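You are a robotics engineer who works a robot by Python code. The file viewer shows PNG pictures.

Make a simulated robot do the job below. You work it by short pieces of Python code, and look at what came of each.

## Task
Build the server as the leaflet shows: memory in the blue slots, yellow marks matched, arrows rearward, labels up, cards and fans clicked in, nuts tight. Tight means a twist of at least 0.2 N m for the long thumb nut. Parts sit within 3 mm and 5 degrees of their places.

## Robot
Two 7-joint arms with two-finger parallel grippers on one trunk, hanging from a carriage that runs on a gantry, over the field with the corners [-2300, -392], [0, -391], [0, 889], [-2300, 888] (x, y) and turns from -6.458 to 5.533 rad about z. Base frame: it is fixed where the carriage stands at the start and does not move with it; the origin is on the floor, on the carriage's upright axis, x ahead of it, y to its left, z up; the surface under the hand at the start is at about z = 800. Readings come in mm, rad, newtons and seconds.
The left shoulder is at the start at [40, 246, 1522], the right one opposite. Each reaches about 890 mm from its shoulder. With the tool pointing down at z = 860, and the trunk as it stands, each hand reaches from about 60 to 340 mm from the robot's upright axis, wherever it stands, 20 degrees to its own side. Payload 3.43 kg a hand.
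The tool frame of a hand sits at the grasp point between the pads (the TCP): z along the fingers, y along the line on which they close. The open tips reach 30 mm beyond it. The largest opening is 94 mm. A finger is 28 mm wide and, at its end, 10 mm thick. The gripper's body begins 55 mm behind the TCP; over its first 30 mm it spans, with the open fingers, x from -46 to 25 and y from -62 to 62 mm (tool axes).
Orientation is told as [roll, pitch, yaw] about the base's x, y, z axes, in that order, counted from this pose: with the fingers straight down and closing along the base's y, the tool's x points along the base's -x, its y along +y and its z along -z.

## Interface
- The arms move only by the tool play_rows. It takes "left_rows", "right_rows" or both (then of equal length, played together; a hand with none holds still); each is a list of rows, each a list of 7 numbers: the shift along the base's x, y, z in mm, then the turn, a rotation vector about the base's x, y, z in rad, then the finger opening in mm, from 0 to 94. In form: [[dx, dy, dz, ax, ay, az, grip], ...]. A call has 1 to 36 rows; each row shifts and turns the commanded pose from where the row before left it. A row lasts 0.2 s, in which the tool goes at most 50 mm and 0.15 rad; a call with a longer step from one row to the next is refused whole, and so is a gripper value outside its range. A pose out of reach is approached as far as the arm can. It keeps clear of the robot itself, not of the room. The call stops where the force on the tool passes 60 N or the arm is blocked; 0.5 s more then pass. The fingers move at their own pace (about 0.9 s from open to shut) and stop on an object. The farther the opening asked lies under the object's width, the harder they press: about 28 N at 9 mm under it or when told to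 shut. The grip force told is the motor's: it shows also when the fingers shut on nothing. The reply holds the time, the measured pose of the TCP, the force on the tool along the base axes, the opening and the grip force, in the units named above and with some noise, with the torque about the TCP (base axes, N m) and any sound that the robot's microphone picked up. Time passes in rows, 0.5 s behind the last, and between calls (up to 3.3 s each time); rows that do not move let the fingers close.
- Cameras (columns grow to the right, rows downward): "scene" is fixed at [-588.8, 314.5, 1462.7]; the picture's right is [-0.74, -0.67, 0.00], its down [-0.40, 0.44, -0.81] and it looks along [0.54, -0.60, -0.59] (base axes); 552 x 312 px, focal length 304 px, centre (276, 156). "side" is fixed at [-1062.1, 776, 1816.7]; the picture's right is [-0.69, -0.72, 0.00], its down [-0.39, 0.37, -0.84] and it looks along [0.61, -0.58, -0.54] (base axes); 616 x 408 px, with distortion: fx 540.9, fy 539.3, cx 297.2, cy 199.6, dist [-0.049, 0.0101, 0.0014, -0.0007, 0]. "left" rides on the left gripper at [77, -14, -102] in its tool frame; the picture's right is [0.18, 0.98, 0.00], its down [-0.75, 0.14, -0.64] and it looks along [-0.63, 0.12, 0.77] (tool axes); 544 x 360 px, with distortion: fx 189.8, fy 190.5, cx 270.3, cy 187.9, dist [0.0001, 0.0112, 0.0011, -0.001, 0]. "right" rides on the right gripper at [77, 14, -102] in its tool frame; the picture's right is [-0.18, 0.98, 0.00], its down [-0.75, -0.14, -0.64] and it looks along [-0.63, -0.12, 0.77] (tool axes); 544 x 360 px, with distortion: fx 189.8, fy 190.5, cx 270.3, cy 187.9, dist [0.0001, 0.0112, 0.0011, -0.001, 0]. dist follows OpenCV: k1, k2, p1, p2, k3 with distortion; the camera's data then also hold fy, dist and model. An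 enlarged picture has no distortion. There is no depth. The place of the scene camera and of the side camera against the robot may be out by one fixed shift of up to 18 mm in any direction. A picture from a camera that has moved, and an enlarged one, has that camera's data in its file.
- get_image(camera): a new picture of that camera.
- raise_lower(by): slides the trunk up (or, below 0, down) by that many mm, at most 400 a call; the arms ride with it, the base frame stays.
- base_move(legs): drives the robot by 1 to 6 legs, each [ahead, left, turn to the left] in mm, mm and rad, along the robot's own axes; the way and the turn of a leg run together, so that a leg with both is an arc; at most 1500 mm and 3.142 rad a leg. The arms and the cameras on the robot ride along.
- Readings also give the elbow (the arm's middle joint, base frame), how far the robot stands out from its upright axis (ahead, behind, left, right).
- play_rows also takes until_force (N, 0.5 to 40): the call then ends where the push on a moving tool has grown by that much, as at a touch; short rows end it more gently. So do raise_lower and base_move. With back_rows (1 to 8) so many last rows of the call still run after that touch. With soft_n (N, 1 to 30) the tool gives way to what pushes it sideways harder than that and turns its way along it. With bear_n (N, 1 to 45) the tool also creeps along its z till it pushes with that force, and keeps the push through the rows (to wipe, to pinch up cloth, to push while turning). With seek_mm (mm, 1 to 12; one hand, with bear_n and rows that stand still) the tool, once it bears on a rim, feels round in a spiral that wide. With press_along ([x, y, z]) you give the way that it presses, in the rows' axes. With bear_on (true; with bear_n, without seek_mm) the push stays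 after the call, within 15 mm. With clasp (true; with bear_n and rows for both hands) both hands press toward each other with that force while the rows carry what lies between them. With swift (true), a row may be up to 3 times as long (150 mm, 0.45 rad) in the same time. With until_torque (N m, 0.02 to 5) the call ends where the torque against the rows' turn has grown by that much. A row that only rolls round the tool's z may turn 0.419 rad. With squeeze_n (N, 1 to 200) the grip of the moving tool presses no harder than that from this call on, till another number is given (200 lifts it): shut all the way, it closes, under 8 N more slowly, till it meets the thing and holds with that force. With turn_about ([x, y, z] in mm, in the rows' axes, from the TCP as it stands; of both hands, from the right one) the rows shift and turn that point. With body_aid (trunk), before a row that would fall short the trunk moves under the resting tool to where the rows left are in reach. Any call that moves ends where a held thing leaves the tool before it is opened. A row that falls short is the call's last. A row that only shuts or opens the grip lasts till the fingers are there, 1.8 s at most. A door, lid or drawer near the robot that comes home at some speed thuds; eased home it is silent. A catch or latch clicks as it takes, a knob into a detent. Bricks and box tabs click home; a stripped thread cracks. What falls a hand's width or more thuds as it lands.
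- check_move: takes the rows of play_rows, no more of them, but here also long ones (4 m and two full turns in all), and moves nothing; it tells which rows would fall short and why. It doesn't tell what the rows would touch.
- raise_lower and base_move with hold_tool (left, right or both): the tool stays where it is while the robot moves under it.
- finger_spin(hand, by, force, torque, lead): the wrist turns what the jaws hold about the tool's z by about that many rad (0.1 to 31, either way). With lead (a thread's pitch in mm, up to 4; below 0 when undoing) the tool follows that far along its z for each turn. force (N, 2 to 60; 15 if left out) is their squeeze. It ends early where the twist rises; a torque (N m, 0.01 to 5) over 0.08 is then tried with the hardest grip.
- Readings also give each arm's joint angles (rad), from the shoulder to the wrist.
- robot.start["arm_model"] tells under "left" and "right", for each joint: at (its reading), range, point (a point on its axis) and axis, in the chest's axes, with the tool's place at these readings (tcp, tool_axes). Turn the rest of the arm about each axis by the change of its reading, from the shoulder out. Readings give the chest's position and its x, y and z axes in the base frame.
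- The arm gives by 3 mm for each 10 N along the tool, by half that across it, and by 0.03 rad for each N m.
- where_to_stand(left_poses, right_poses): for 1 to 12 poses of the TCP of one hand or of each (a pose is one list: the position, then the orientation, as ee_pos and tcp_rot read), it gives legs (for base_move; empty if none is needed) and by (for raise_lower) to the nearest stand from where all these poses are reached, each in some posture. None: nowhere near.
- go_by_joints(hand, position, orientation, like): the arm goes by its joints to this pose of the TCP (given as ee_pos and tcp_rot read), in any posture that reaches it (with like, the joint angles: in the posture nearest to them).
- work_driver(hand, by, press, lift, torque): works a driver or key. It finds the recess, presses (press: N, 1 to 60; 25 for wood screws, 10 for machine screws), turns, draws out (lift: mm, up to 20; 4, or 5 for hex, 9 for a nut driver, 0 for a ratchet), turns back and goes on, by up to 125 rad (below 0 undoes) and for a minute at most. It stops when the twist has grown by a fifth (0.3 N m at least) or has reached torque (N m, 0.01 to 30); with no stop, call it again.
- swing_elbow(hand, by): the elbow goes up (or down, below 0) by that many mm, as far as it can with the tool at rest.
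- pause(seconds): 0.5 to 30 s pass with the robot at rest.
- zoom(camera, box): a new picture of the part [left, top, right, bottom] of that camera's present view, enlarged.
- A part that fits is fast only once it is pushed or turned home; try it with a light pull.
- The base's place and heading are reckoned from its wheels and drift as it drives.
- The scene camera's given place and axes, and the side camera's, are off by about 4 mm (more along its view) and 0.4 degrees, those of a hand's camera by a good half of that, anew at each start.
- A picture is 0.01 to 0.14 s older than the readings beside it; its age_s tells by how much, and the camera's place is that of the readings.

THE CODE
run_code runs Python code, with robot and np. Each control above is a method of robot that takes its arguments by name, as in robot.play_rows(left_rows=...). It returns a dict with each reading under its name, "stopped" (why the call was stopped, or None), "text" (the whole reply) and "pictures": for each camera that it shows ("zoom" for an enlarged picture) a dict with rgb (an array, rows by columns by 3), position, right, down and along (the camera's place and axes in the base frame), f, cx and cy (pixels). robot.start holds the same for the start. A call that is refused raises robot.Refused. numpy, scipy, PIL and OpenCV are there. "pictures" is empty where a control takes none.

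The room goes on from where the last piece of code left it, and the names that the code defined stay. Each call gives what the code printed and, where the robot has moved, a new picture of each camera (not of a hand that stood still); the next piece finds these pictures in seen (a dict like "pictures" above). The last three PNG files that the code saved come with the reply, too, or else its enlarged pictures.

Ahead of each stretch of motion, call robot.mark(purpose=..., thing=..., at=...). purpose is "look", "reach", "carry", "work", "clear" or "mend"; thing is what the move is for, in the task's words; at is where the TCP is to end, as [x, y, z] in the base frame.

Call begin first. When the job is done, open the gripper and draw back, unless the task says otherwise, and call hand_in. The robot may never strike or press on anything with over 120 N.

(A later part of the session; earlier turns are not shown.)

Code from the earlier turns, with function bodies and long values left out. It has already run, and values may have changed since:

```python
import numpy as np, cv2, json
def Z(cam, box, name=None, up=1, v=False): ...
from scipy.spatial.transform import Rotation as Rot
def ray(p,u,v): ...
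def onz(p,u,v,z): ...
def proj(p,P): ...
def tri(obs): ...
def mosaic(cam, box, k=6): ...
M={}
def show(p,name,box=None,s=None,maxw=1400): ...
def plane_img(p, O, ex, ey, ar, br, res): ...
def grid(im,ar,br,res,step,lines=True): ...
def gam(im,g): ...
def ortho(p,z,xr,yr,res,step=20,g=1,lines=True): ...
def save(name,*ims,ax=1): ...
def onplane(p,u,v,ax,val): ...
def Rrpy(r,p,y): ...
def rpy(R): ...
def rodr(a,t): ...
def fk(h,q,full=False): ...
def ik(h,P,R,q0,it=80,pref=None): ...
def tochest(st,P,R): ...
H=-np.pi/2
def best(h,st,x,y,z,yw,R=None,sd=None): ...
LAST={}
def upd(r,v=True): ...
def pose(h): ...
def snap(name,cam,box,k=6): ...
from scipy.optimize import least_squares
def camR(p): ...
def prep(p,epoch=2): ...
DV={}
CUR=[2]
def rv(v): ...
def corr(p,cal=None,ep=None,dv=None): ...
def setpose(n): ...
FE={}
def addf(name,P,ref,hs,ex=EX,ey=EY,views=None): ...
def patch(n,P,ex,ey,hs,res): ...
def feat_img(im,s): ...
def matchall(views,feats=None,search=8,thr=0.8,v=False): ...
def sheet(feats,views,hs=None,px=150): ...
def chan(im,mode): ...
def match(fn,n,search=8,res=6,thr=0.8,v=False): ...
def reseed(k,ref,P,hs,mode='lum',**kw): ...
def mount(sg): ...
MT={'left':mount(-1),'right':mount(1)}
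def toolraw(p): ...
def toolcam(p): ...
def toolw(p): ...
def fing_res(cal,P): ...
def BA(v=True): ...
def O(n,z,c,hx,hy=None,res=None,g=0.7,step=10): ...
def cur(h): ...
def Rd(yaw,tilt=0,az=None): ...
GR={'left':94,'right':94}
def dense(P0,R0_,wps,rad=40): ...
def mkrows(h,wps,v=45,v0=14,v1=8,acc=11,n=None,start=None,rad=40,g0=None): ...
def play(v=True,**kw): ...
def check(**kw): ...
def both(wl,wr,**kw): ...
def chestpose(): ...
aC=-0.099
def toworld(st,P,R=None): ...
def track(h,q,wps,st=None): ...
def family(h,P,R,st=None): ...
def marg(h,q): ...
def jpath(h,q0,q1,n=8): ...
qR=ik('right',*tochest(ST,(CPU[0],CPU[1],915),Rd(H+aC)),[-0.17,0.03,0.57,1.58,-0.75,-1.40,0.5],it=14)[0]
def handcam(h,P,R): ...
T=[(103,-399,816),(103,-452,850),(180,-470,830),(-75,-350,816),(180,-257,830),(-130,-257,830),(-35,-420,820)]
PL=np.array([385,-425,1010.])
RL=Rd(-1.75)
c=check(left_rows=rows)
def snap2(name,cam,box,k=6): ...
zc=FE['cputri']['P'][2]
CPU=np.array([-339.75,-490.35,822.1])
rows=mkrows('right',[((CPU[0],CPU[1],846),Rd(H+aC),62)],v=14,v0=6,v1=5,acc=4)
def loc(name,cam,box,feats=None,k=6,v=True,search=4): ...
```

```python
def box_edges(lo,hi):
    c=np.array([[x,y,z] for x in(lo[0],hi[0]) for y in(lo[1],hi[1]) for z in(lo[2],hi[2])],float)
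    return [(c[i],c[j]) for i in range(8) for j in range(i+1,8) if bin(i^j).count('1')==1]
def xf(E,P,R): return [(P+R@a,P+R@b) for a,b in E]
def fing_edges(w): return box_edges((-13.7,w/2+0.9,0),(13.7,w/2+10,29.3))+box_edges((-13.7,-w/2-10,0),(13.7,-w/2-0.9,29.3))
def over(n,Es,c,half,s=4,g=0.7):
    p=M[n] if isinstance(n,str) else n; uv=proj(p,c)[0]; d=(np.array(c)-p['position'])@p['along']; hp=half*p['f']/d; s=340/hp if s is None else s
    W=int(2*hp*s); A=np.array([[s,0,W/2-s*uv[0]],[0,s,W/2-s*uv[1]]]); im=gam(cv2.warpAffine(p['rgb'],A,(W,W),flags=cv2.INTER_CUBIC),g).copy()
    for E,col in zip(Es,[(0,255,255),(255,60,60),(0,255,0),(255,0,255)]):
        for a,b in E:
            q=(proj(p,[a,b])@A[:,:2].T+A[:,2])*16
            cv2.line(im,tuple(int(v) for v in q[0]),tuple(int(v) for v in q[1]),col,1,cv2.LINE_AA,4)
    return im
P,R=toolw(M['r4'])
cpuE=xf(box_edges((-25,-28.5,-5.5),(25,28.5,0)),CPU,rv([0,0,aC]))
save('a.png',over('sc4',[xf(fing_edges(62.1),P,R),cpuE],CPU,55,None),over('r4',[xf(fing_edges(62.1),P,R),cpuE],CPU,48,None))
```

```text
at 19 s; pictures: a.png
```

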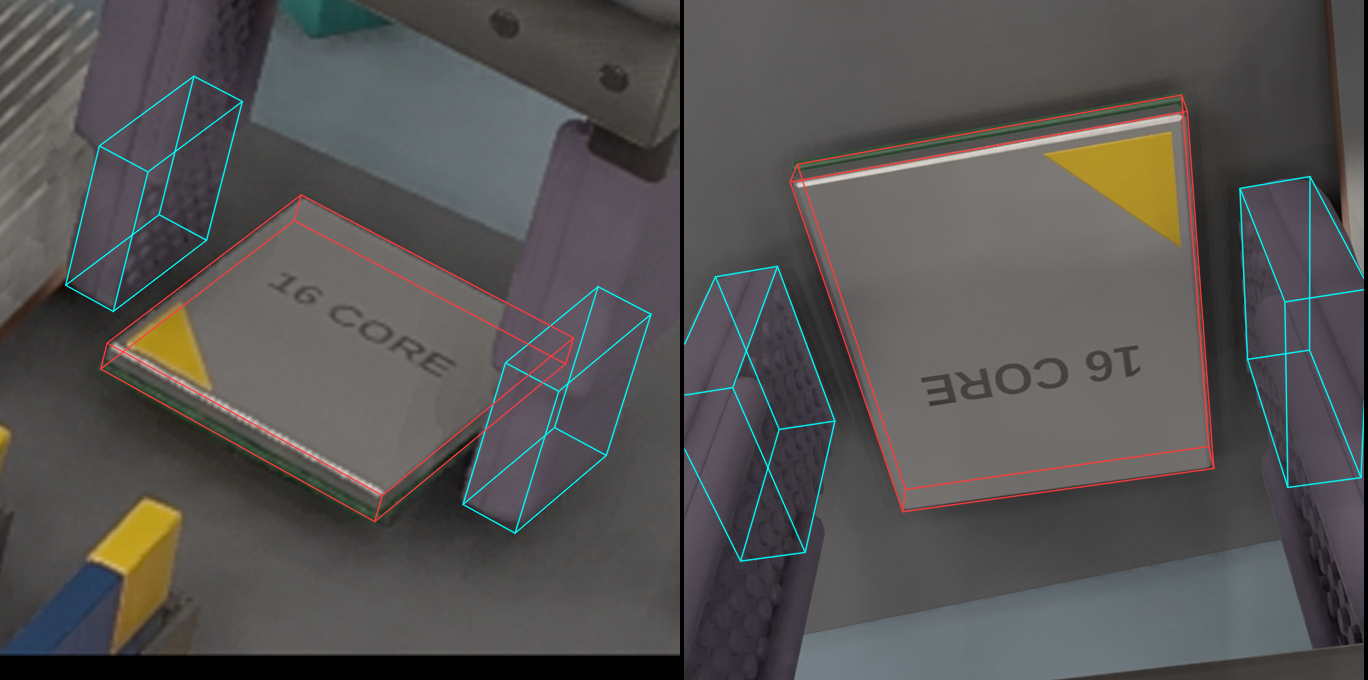

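```python
def Zr(g,n=1): return [[0,0,0,0,0,0,g] for _ in range(n)]
r=play(right_rows=[[0.2,-0.8,-0.7,0,0,0,62]]+Zr(43,1))
loc('r5','right',[200,100,360,220],feats=['cputri','cputxt'])
P,R=toolw(M['r5'])
save('a.png',over('r5',[xf(fing_edges(LAST['right_grip_width']),P,R),cpuE],CPU,48,None))
```

```text
t 20.2 stopped: None
  > right joints allow a turn about the tool's z of: [2.618, -5.585]
  > stops so far: 1
  right [-339.  -489.7  845.7] rpy [0.002, -0.001, -1.668] F [-0.6, 0.2, 0.0] T [0.0, 0.0, -0.02] w 50.2 gf 22.3 
     q [-0.166, 0.155, 0.374, 1.325, -0.548, -1.168, 0.464]
r5 dv [-1.73  0.21 -0.08  0.18  0.57 -0.26] [('cputri', 0.05)]
r5 tool [-339.91 -490.18  844.71] rpy mrad [    3.04    -1.73 -1667.56] raw [-338.1  -490.42  844.79]
at 20 s; pictures: scene, right, side, a.png
```

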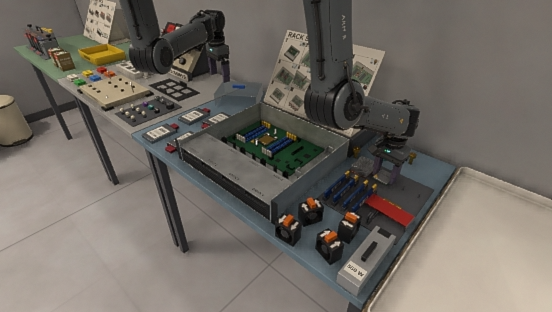

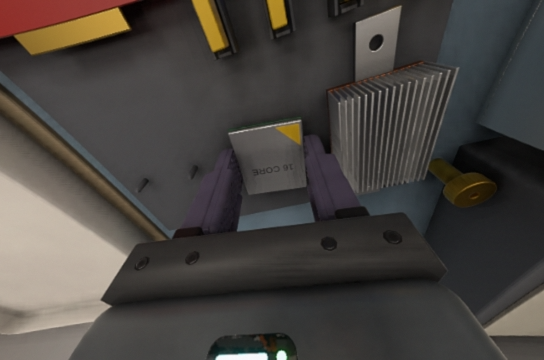

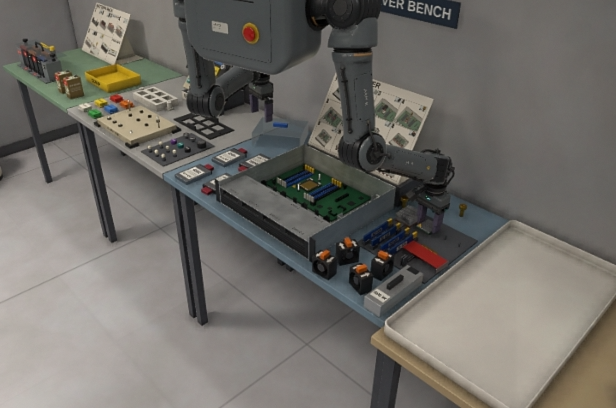

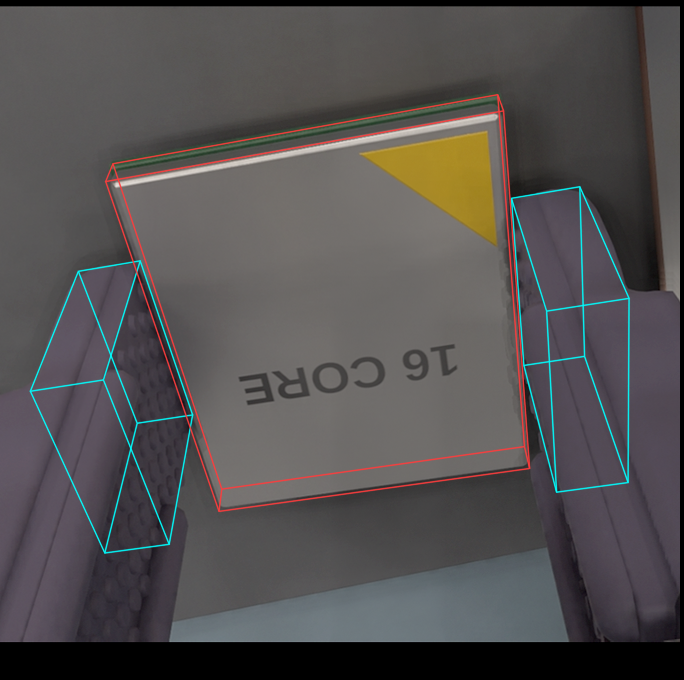

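```python
VIS={}
def curcam(h):
    p=robot.get_image(camera=h)['pictures'][h]; mt,mR=MT[h]; R=camR(p)@mR.T
    return np.array(p['position'])-R@mt,R
def cur(h):
    if h in VIS and VIS[h][0]==LAST['clock']: return VIS[h][1]
    a,Ra=curcam(h); b,Rb=pose(h)
    return (a+b)/2,Rot.from_matrix(np.array([Ra,Rb])).mean().as_matrix()
def loc(name,cam,box,feats=None,k=6,v=True,search=4):
    p=snap2(name,cam,box,k); return reloc(name,feats,v,search)
def reloc(name,feats=None,v=True,search=4):
    p=M[name];cam=p['cam'];ob=[]
    for fn in feats or FE:
        f=FE[fn]
        if f.get('free') or f.get('gone') or 'sig' not in f: continue
        uv=match(fn,name,search,thr=0.85)
        if uv is not None: ob.append((fn,uv))
    t0_,R0c=toolraw(p); pe,Re=p['pose'][cam]
    d0=np.r_[(pe-t0_)/2,Rot.from_matrix(Re@R0c.T).as_rotvec()*500]
    P=np.array([FE[fn]['P'] for fn,_ in ob]).reshape(-1,3);U=np.array([u for _,u in ob]).reshape(-1,2)
    def res(d,det=False):
        t,R=corr(p,dv=d);Q=(P-t)@R;e=(Q[:,:2]/Q[:,2:]*p['f']+[p['cx'],p['cy']]-U)*Q[:,2:]/p['f']
        return e if det else np.r_[e.ravel()/0.1,(d-d0)/np.array([.6,.6,.6,1.2,1.2,1.2])]
    d=least_squares(res,d0,loss='soft_l1',f_scale=2).x; DV[name]=d; setpose(name); p['ob']=ob
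    if v: print(name,'dv',d,[(fn,round(float(np.linalg.norm(e)),2)) for (fn,_),e in zip(ob,res(d,True))])
    Pt,Rt=toolw(p)
    if p['clock']==LAST['clock']: VIS[cam]=(LAST['clock'],(Pt,Rt))
    if v: print(name,'tool',Pt,'rpy mrad',rpy(Rt)*1000,'raw',t0_,'ee',pe)
    return p
def go(h,wps,chk=True,v=True,play_kw={},**kw):
    rows=mkrows(h,wps,**kw)
    if chk:
        c=robot.check_move(**{h+'_rows':rows})
        if 'every row' not in c['text']: print('NOT MOVED:',c['text']); raise RuntimeError('short')
    return play(v=v,**{h+'_rows':rows},**play_kw)
reloc('r5',['cputri'])
P,R=toolw(M['r5']); cpuT=R.T@(CPU-P); cpuR=R.T@rv([0,0,aC]); print('cpu in tool',cpuT)
for k in('cputri','cputxt'): FE[k]['gone']=True
SOCK=np.array([103.3,-398.8,815.2])
robot.mark(purpose='carry',thing='processor',at=[103.3,-398.8,845])
go('right',[((P[0],P[1],900),None),((-230,-440,950),None),((70,-400,945),Rd(H)),((103.3,-398.8,905),None),((103.3,-398.8,872),None)],rad=[30,50,40,15])
loc('r6','right',[60,0,480,230])
show(gam(M['r6']['rgb'],0.7),'a.png',maxw=1500)
```

```text
r5 dv [-1.63  0.41  0.45  0.53  1.18 -0.54] [('cputri', 0.02)]
r5 tool [-339.89 -489.94  845.22] rpy mrad [    2.4     -1.44 -1667.84] raw [-338.1  -490.42  844.79] ee [-339.  -489.7  845.7]
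cpu in tool [-0.36  0.12 23.12]
t 23.9 stopped: None
  > right joints allow a turn about the tool's z of: [1.222, -6.283]
  > stops so far: 1
  right [ 105.7 -400.   872.7] rpy [-0.001, -0.001, -1.565] F [-0.4, 0.5, 0.2] T [-0.02, 0.01, -0.03] w 50.2 gf 21.8 
     q [0.106, -0.031, -0.829, 1.208, -0.209, -1.3, 1.234]
r6 dv [-1.45  1.63  1.03  1.51 -0.   -0.72] [('tri', 0.07), ('chip1', 0.06), ('chip2', 0.11), ('chip3', 0.13)]
r6 tool [ 103.49 -398.79  873.04] rpy mrad [   -1.84     1.48 -1566.57] raw [ 104.99 -400.57  872.13] ee [ 105.7 -400.   872.7]
a.png scale 0.601684717208183 (824, 1500, 3)
at 24 s; pictures: scene, right, side, a.png
```

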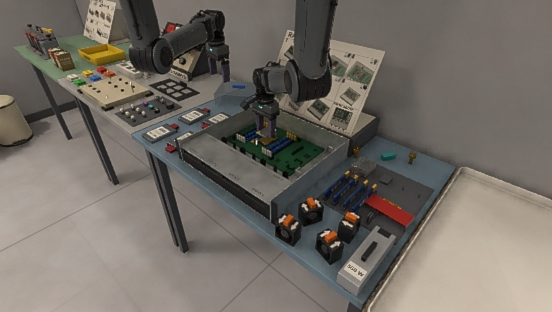

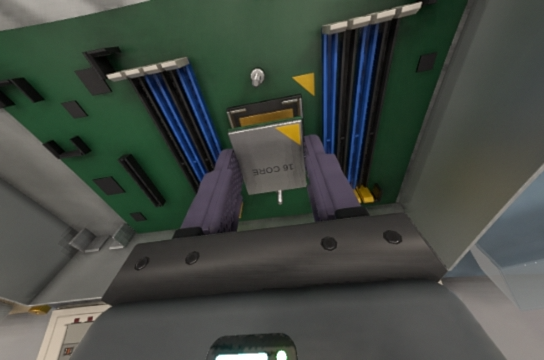

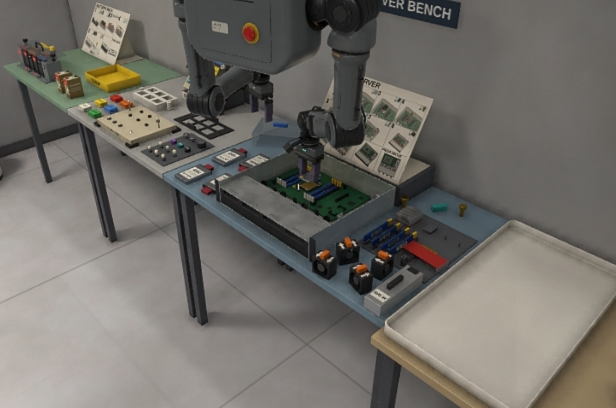

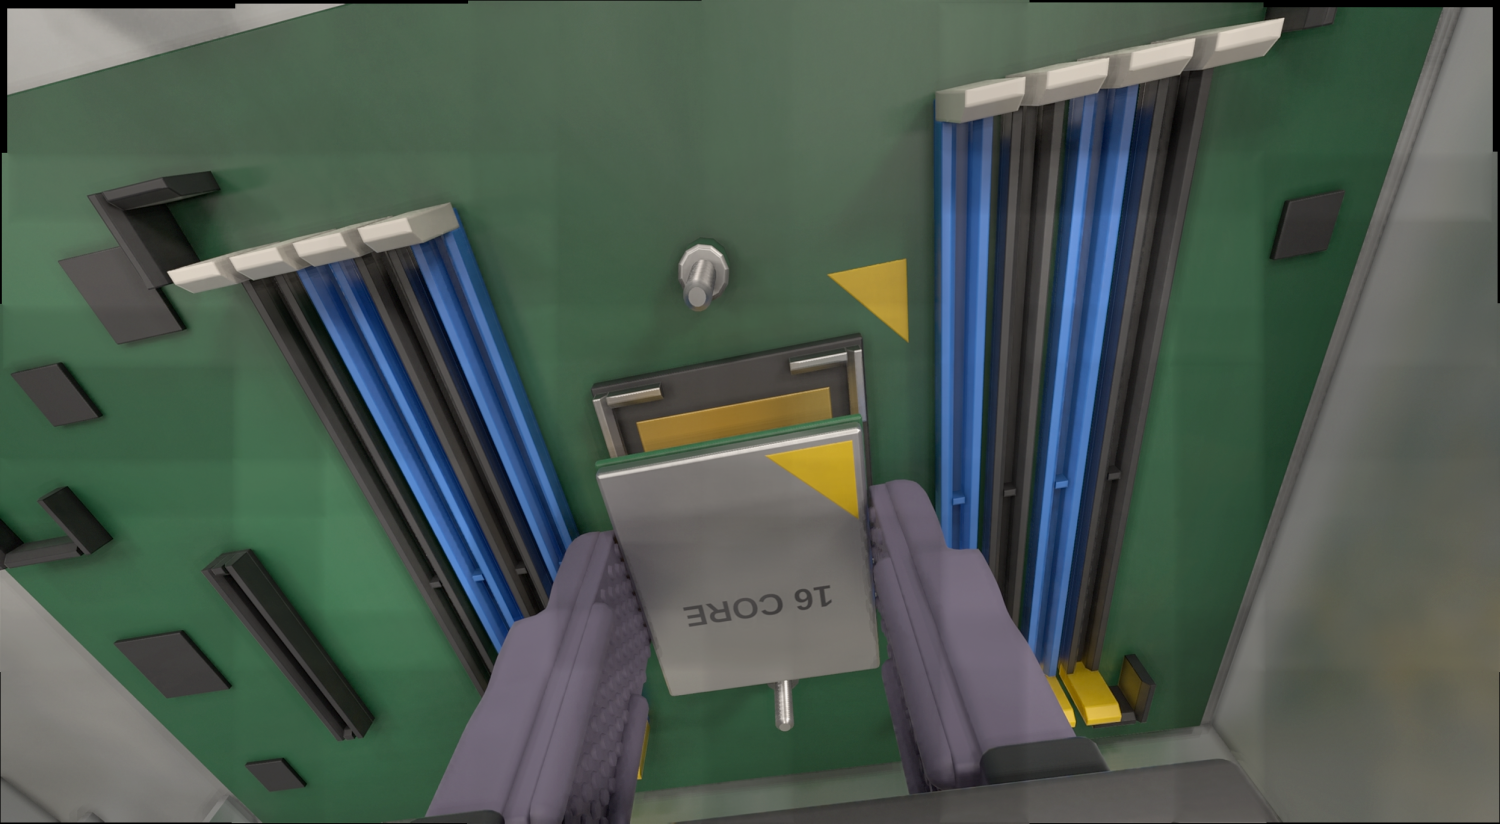

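```python
P,R=toolw(M['r6']); C=P+R@cpuT; print('cpu top centre',C,'yaw',Rot.from_matrix(R@cpuR).as_rotvec()*1000)
cpuB=box_edges((-25,-28.5,-5.5),(25,28.5,0)); padE=xf(box_edges((-22,-25,0),(22,25,0.2)),SOCK,np.eye(3))
snap2('l6','left',[0,0,150,130])
save('a.png',over('r6',[xf(cpuB,C,R@cpuR),padE],C+[0,0,-10],48,None),over('l6',[xf(cpuB,C,R@cpuR),padE],C+[0,0,-10],60,None))
save('b.png',O('r6',815.4,(103,-380),45,25),O('l2',815.4,(103,-380),45,25))
```

```text
cpu top centre [ 103.57 -399.11  849.92] yaw [2.91 4.24 2.27]
at 24 s; pictures: a.png, b.png
```

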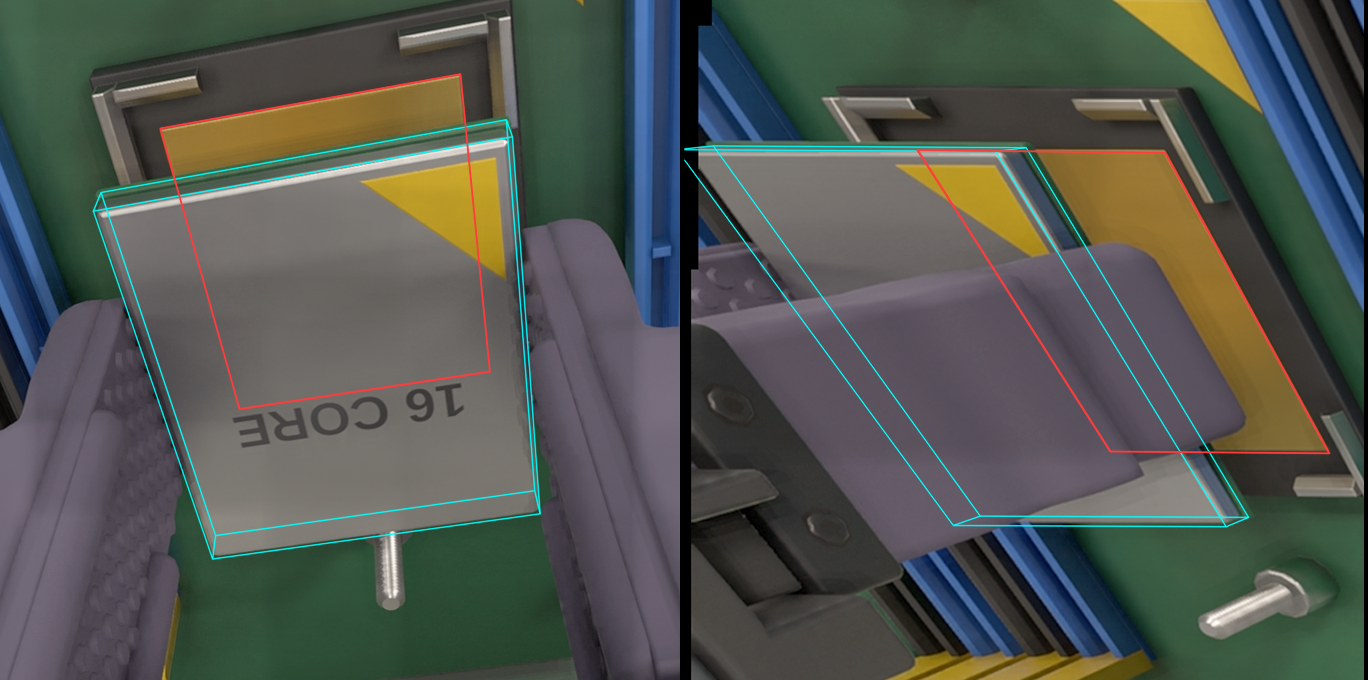

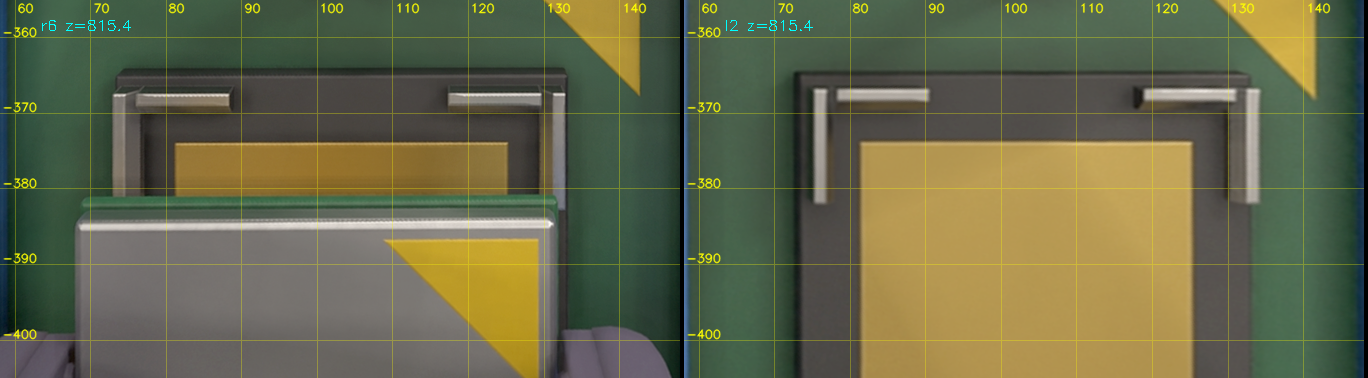

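```python
def meas(h):
    a,Ra=curcam(h); b,Rb=pose(h); return (a+b)/2,Rot.from_matrix(np.array([Ra,Rb])).mean().as_matrix()
def play(v=True,**kw):
    hs=[h for h in('left','right') if kw.get(h+'_rows')]
    est={h:cur(h) for h in('left','right') if h in hs or (h in VIS and VIS[h][0]==LAST['clock'])}; m0={h:meas(h) for h in hs}
    r=robot.play_rows(**kw)
    for h in hs: GR[h]=kw[h+'_rows'][-1][6]
    upd(r,(hs[0] if len(hs)==1 else True) if v else False)
    soft=any(k in kw for k in('soft_n','bear_n','seek_mm','turn_about','body_aid'))
    for h,(P,R) in est.items():
        if h in hs:
            m1=meas(h); Pm=P+m1[0]-m0[h][0]; Rm=m1[1]@m0[h][1].T@R
            for w in kw[h+'_rows']: P=P+w[:3]; R=rv(w[3:6])@R
            if r.get('stopped') or soft or np.linalg.norm(P-Pm)>4.5: P,R=Pm,Rm; how='measured'
            else: how='commanded (measured differs by %s)'%np.round(Pm-P,1)
            if v: print('  est',h,P,rpy(R).round(3).tolist(),how)
        VIS[h]=(LAST['clock'],(P,R))
    return r
Rt=Rd(H+0.002); Pt=np.array([103.25,-398.8,0])-(Rt@cpuT)*[1,1,0]
rows=mkrows('right',[((Pt[0],Pt[1],850),Rt)],v=5,v0=4,v1=3)+[[0,0,-1.2,0,0,0,43]]*7
r=play(right_rows=rows,until_force=4)
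loc('r7','right',[100,20,400,215])
P,R=toolw(M['r7']); C=P+R@cpuT; print('cpu top centre',C)
save('a.png',over('r7',[xf(cpuB,SOCK+[0,0,5.6],np.eye(3))],C,48,None))
```

```text
t 27.0 stopped: stopped in row 13 (right hand): the force on the tool changed by as much as was asked; the commanded pose now lies on the row's line, as far along as the tool got
  > right joints allow a turn about the tool's z of: [0.873, -6.283]
  > stops so far: 1
  > stopped in row 13 (right hand): the force on the tool changed by as much as was asked; the commanded pose now lies on the row's line, as far along as the tool got
  right [ 102.7 -398.5  844. ] rpy [-0.001, -0.003, -1.565] F [-0.5, 0.9, 0.9] T [-0.03, -0.02, 0.03] w 50.2 gf 21.7 
     q [0.134, -0.052, -0.85, 1.082, -0.183, -1.206, 1.222]
  est right [ 101.42 -397.53  844.34] [-0.002, 0.0, -1.567] measured
r7 dv [-0.98  1.04  0.09 -1.18 -0.05  0.92] [('tri', 0.02)]
r7 tool [ 102.94 -398.65  843.61] rpy mrad [   -1.48    -1.27 -1565.94] raw [ 103.85 -399.56  843.43] ee [ 102.7 -398.5  844. ]
cpu top centre [ 103.03 -399.04  820.49]
at 27 s; pictures: scene, right, side, a.png
```

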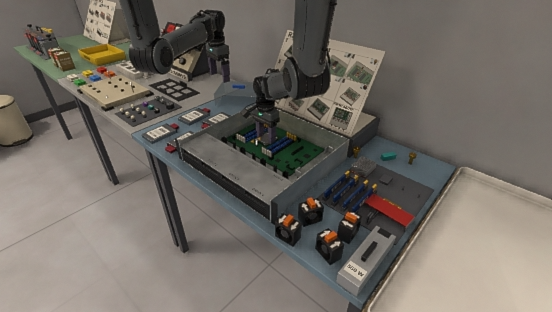

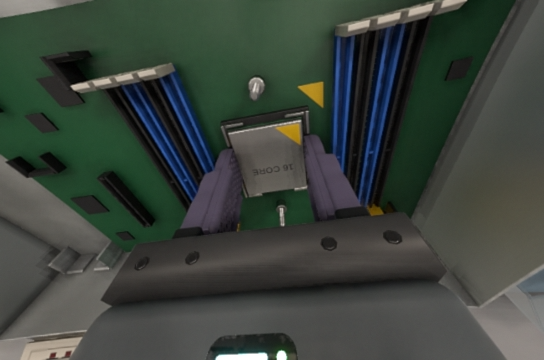

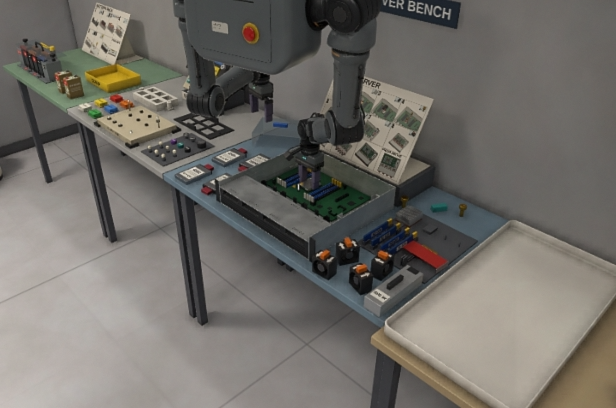

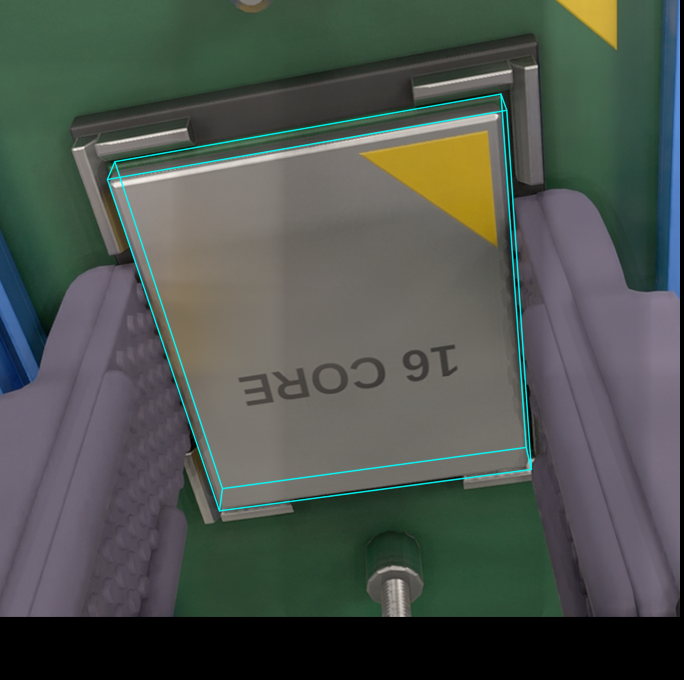

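```python
reloc('r4',['cputri'],v=False) if False else None
def multi(names,z,c,hx,hy=None,px=340,**kw):
    return np.concatenate([np.pad(O(n,z,c,hx,hy,res=px/2/hx,**kw),((0,4),(0,4),(0,0))) for n in names],1)
def tri2(obs):
    "obs: (view, z of the ortho, x, y)"
    P,e=tri([(M[n],*proj(M[n],[x,y,z])[0]) for n,z,x,y in obs]); print(P,np.round(e,2)); return P
save('a.png',multi(['r2','r3','sc0'],812,(-263,-487),42,68,px=460))
save('b.png',multi(['r2','r3','sc0'],838,(-263,-487),42,68,px=460))
save('c.png',multi(['l2','r2','r6','l3'],850,(103,-346),12,step=5),multi(['l2','r2','r6','l3'],850,(103,-452),12,step=5),ax=0)
```

```text
at 27 s; pictures: a.png, b.png, c.png
```

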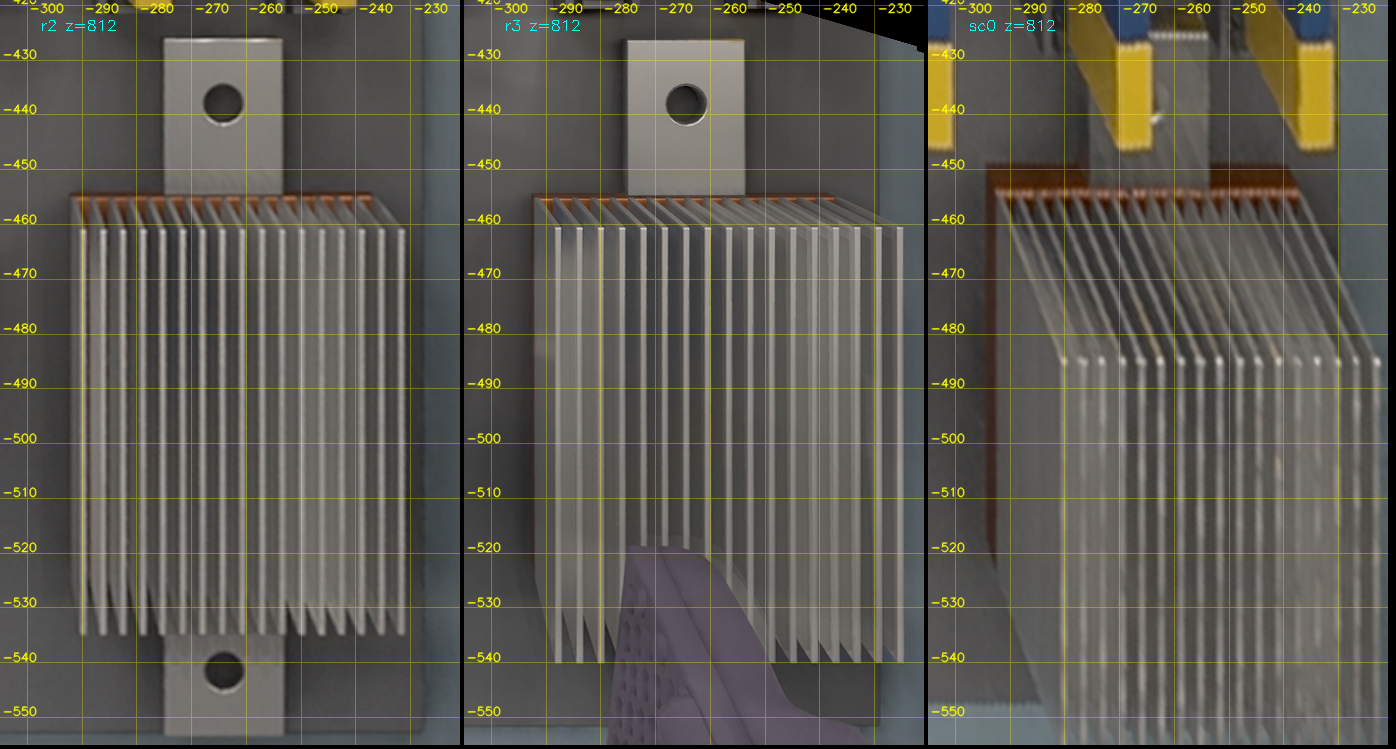

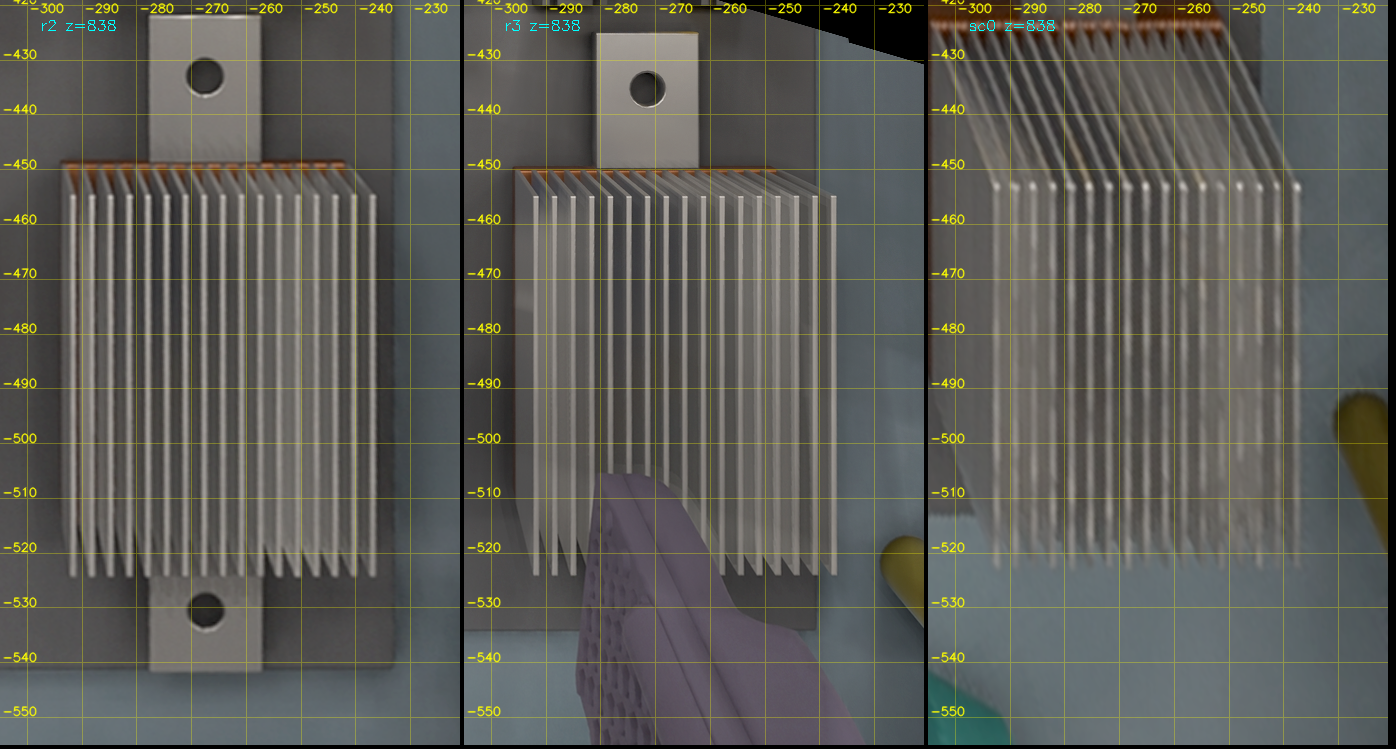

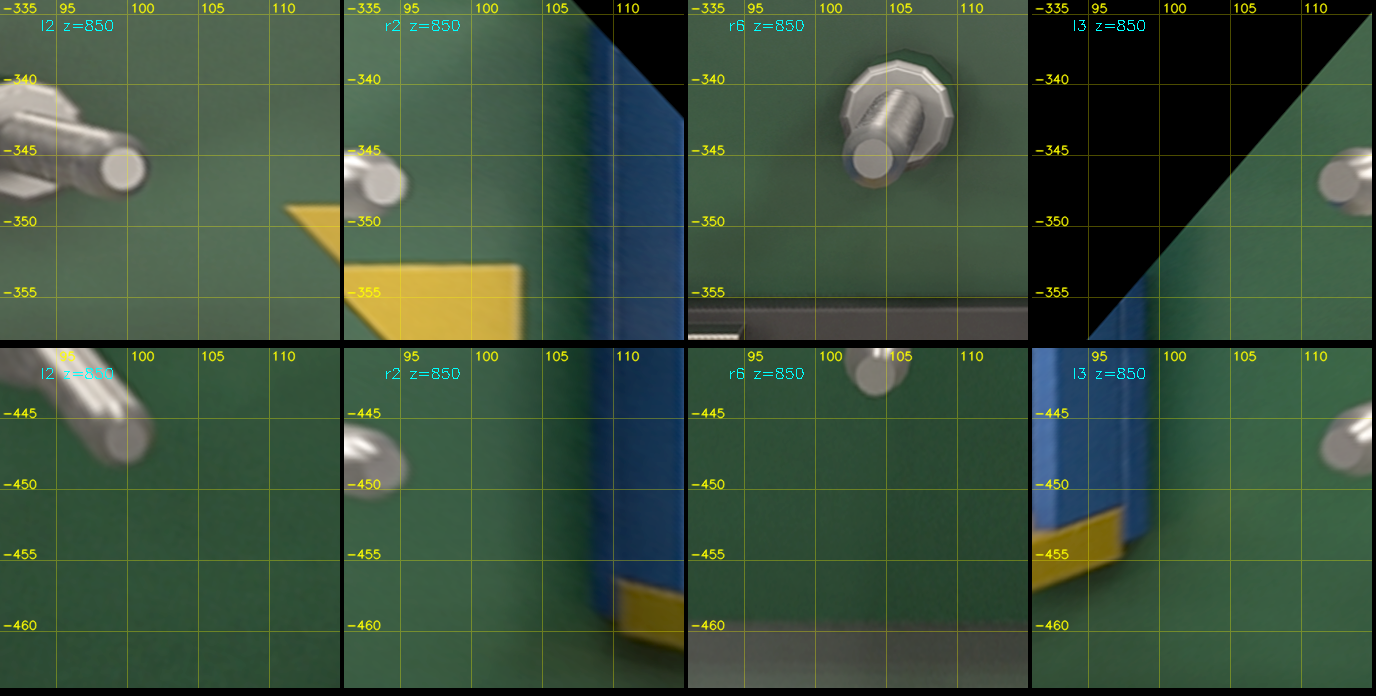

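```python
ST1=tri2([('l2',850,99.6,-345.9),('r2',850,93.75,-347.0),('r6',850,104.06,-345.2),('l3',850,112.7,-346.9)])
ST2=tri2([('l2',850,99.9,-446.6),('r2',850,94.0,-448.7),('r6',850,104.2,-442),('l3',850,112.9,-447.3)])
a=tri2([('r2',838,-291.85,-454.6),('r3',838,-292.0,-454.8),('sc0',838,-292.6,-452.8)])
b=tri2([('r2',838,-236.9,-454.6),('r3',838,-237.5,-454.8),('sc0',838,-237.6,-452.8)])
c=tri2([('r2',812,-253.4,-426.1),('r3',812,-253.7,-426.3),('sc0',812,-253.9,-425.5)])
HS=np.array([-264.3,-489.8,a[2]])
robot.mark(purpose='clear',thing='processor',at=[103,-398.7,900])
play(right_rows=Zr(58,1))
P,R=cur('right')
robot.mark(purpose='reach',thing='heatsink',at=[HS[0],HS[1],846])
go('right',[((P[0],P[1],900),None,58),((60,-400,940),None,70),((-200,-450,940),None),((HS[0],HS[1],905),Rd(H)),((HS[0],HS[1],885),None)],rad=[25,40,40,10])
loc('r8','right',[90,0,470,235])
snap2('l8','left',[0,0,150,130])
save('a.png',multi(['r8'],812,(-263,-487),42,68,px=460),multi(['r8'],836.4,(-263,-487),42,68,px=460),O('l8',820.7,(103,-399),42,50,res=5.4))
```

```text
[ 103.15 -346.88  840.73] [0.05 0.05 0.04 0.08]
[ 103.38 -450.85  840.81] [0.1  0.01 0.14 0.08]
[-291.71 -455.14  836.09] [0.08 0.08 0.01]
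[-236.54 -455.16  836.05] [0.09 0.09 0.03]
[-253.42 -426.3   811.25] [0.16 0.05 0.11]
t 27.8 stopped: None
  > right joints allow a turn about the tool's z of: [0.873, -6.283]
  > stops so far: 1
  right [ 103.5 -398.9  844. ] rpy [-0.001, -0.003, -1.565] F [0.0, 0.3, 0.0] T [-0.01, -0.01, 0.0] w 58.2 gf 0.0 
     q [0.133, -0.051, -0.85, 1.087, -0.183, -1.208, 1.223]
  est right [ 102.94 -398.65  843.61] [-0.001, -0.001, -1.566] commanded (measured differs by [0.7 0.2 1. ])
t 31.1 stopped: None
  > right joints allow a turn about the tool's z of: [2.618, -5.061]
  > stops so far: 1
  right [-264. -489.  885.] rpy [0.005, 0.002, -1.573] F [0.0, -0.6, -1.0] T [0.01, 0.0, 0.0] w 70.1 gf 0.0 
     q [-0.199, 0.113, 0.25, 1.515, -0.639, -1.297, 0.606]
  est right [-264.3 -489.8  885. ] [0.0, 0.0, -1.571] commanded (measured differs by [-1.  -0.2 -2.1])
r8 dv [ 0.24  1.23  0.94 -0.33 -0.    1.4 ] []
r8 tool [-264.13 -490.28  884.09] rpy mrad [    5.       2.33 -1574.4 ] raw [-264.47 -491.46  883.13] ee [-264. -489.  885.]
at 31 s; pictures: scene, right, side, a.png
```

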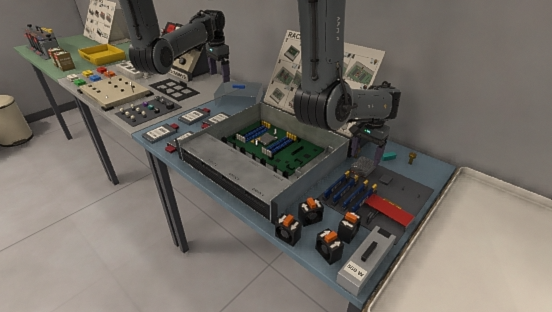

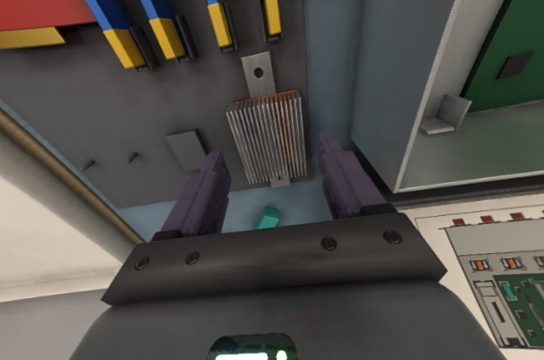

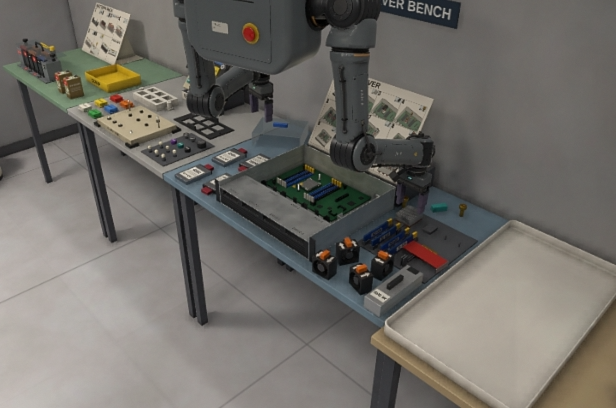

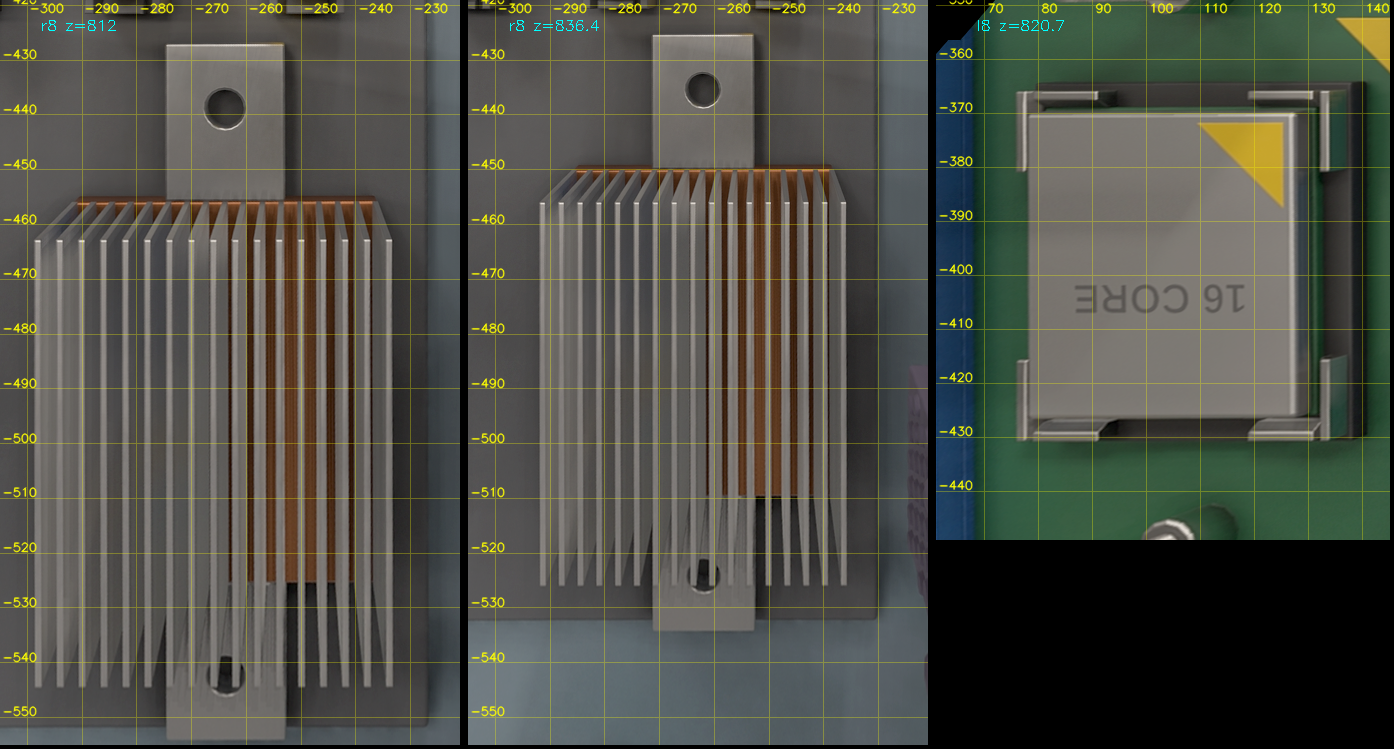

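```python
HS=np.array([-264.15,-490.05,836.1])
VIS['right']=(LAST['clock'],(np.array([-264.3,-489.7,884.6]),cur('right')[1]))
rows=mkrows('right',[((HS[0],HS[1],845.5),Rd(H),70)],v=14,v0=8,v1=5,acc=5)+Zr(44)
play(right_rows=rows)
snap2('r9','right',[170,20,400,215]); snap2('sc9','scene',[340,140,432,192])
def setview(n,P,R):
    "place a hand view by a known tool pose"
    q=toolcam(M[n]); p=M[n]; p['position']=P+R@q['position']; p['right'],p['down'],p['along']=(R@camR(q)).T
setview('r9',*cur('right'))
save('a.png',multi(['r9'],811.3,(-263,-487),42,68,px=460),multi(['r9'],836.1,(-263,-487),42,68,px=460),over('sc9',[xf(fing_edges(LAST['right_grip_width']),*cur('right'))],HS-[0,0,15],60,None)[:,100:560])
```

```text
t 33.0 stopped: None
  > right joints allow a turn about the tool's z of: [2.269, -5.585]
  > stops so far: 1
  right [-262.2 -491.4  846.4] rpy [-0.003, -0.004, -1.572] F [0.2, -0.3, -0.4] T [0.03, -0.09, -0.03] w 55.5 gf 28.3 
     q [-0.175, 0.176, 0.141, 1.377, -0.527, -1.173, 0.592]
  est right [-264.15 -490.05  845.5 ] [0.0, 0.0, -1.571] commanded (measured differs by [ 0.8 -0.2  1.2])
at 33 s; pictures: scene, right, side, a.png
```

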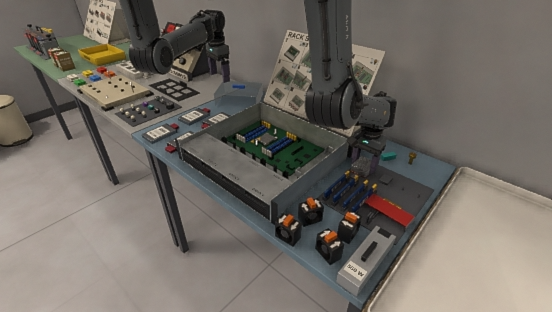

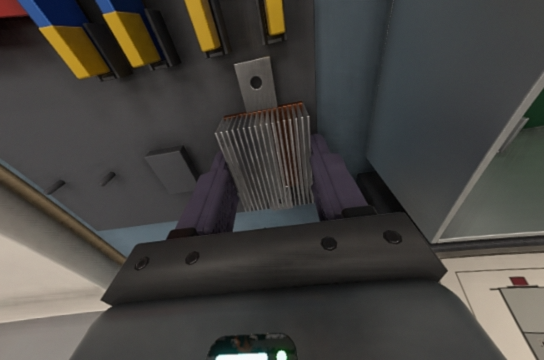

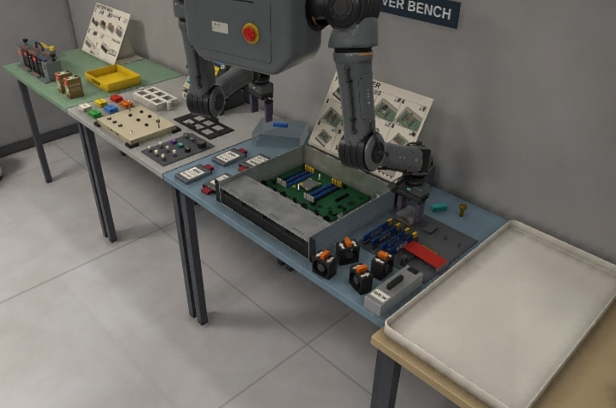

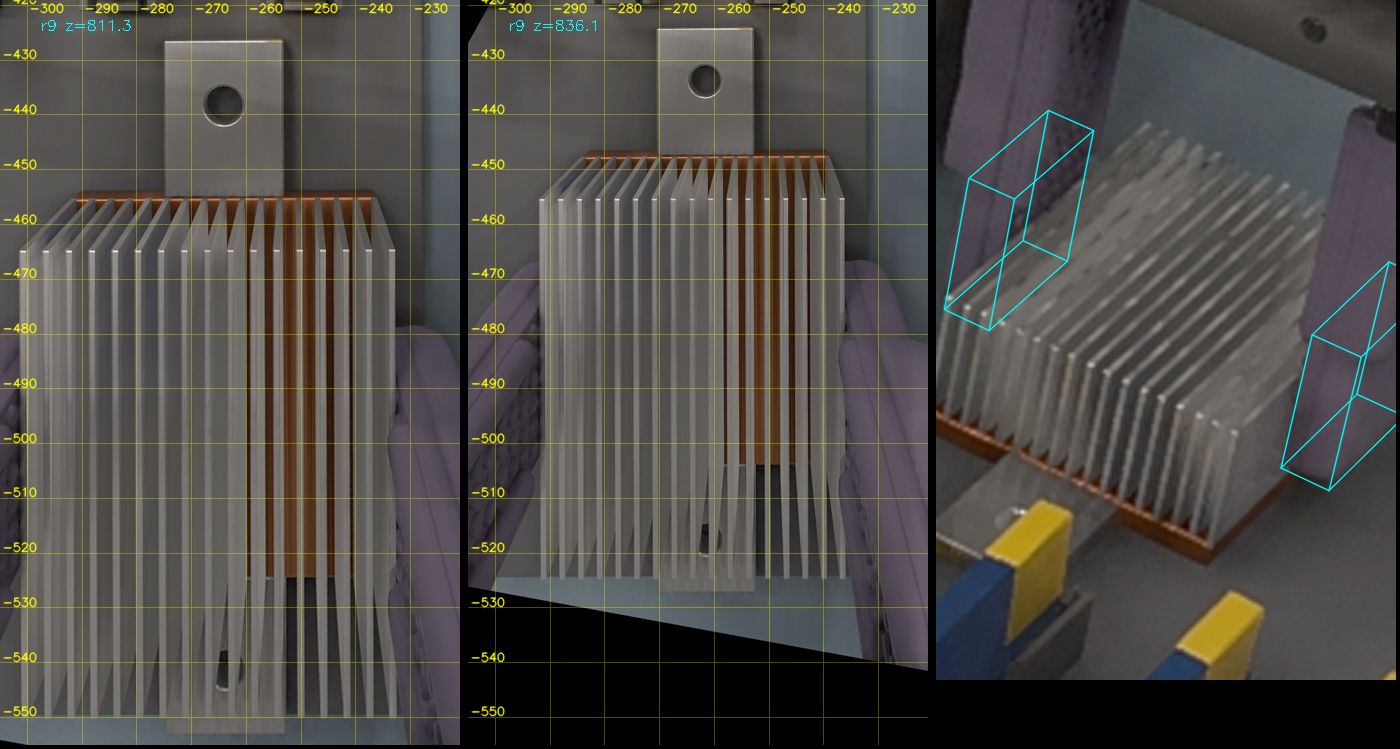

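```python
P,R=cur('right'); hsT=R.T@(np.array([-264.15,-490.15,811.3])-P)
MID=(ST1+ST2)/2; print(MID,hsT)
aS=np.arctan2(-(ST1[0]-ST2[0]),ST1[1]-ST2[1]);print(aS)
robot.mark(purpose='carry',thing='heatsink',at=[MID[0],MID[1],861])
go('right',[((P[0],P[1],905),None),((-245,-440,957),None),((65,-399,955),Rd(H+0.001)),((MID[0],MID[1]+0.1,920),None),((MID[0],MID[1]+0.1,883),None)],rad=[25,35,40,15])
print(cur('right')[0])
loc('r10','right',[60,0,480,230]);snap2('l10','left',[0,0,150,130])
P,R=toolw(M['r10']);C=P+R@hsT;print('tab centre',C)
def circ(c,r,n=24,R=np.eye(3)):
    t=np.linspace(0,2*np.pi,n+1);p=np.array(c)+(np.stack([np.cos(t),np.sin(t),0*t],1)*r)@R.T; return list(zip(p[:-1],p[1:]))
save('a.png',multi(['r10'],C[2],(103,-347),15,step=5,px=450),multi(['r10'],840.8,(103,-347),15,step=5,px=450),multi(['l10'],C[2],(103,-451),15,step=5,px=450))
```

```text
[ 103.27 -398.86  840.77] [-0.1  0.  34.2]
0.0021849254746559733
t 36.6 stopped: None
  > right joints allow a turn about the tool's z of: [1.571, -6.283]
  > stops so far: 1
  right [ 102.5 -397.9  883.8] rpy [-0.003, -0.004, -1.572] F [1.6, -0.3, -2.8] T [0.03, 0.02, 0.0] w 55.5 gf 28.7 
     q [0.11, -0.01, -0.836, 1.257, -0.295, -1.326, 1.33]
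  est right [ 103.27 -398.76  883.  ] [0.0, 0.0, -1.57] commanded (measured differs by [-0.6  1.3 -0.2])
[ 103.27 -398.76  883.  ]
r10 dv [-2.1   0.69  0.72  0.66  1.7   0.73] [('tri', 0.01), ('chip1', 0.08), ('chip2', 0.05), ('chip3', 0.05)]
r10 tool [ 102.23 -397.6   883.81] rpy mrad [   -2.6     -3.23 -1573.61] raw [ 104.43 -398.34  883.11] ee [ 102.5 -397.9  883.8]
tab centre [ 102.14 -397.81  849.61]
at 37 s; pictures: scene, right, side, a.png
```

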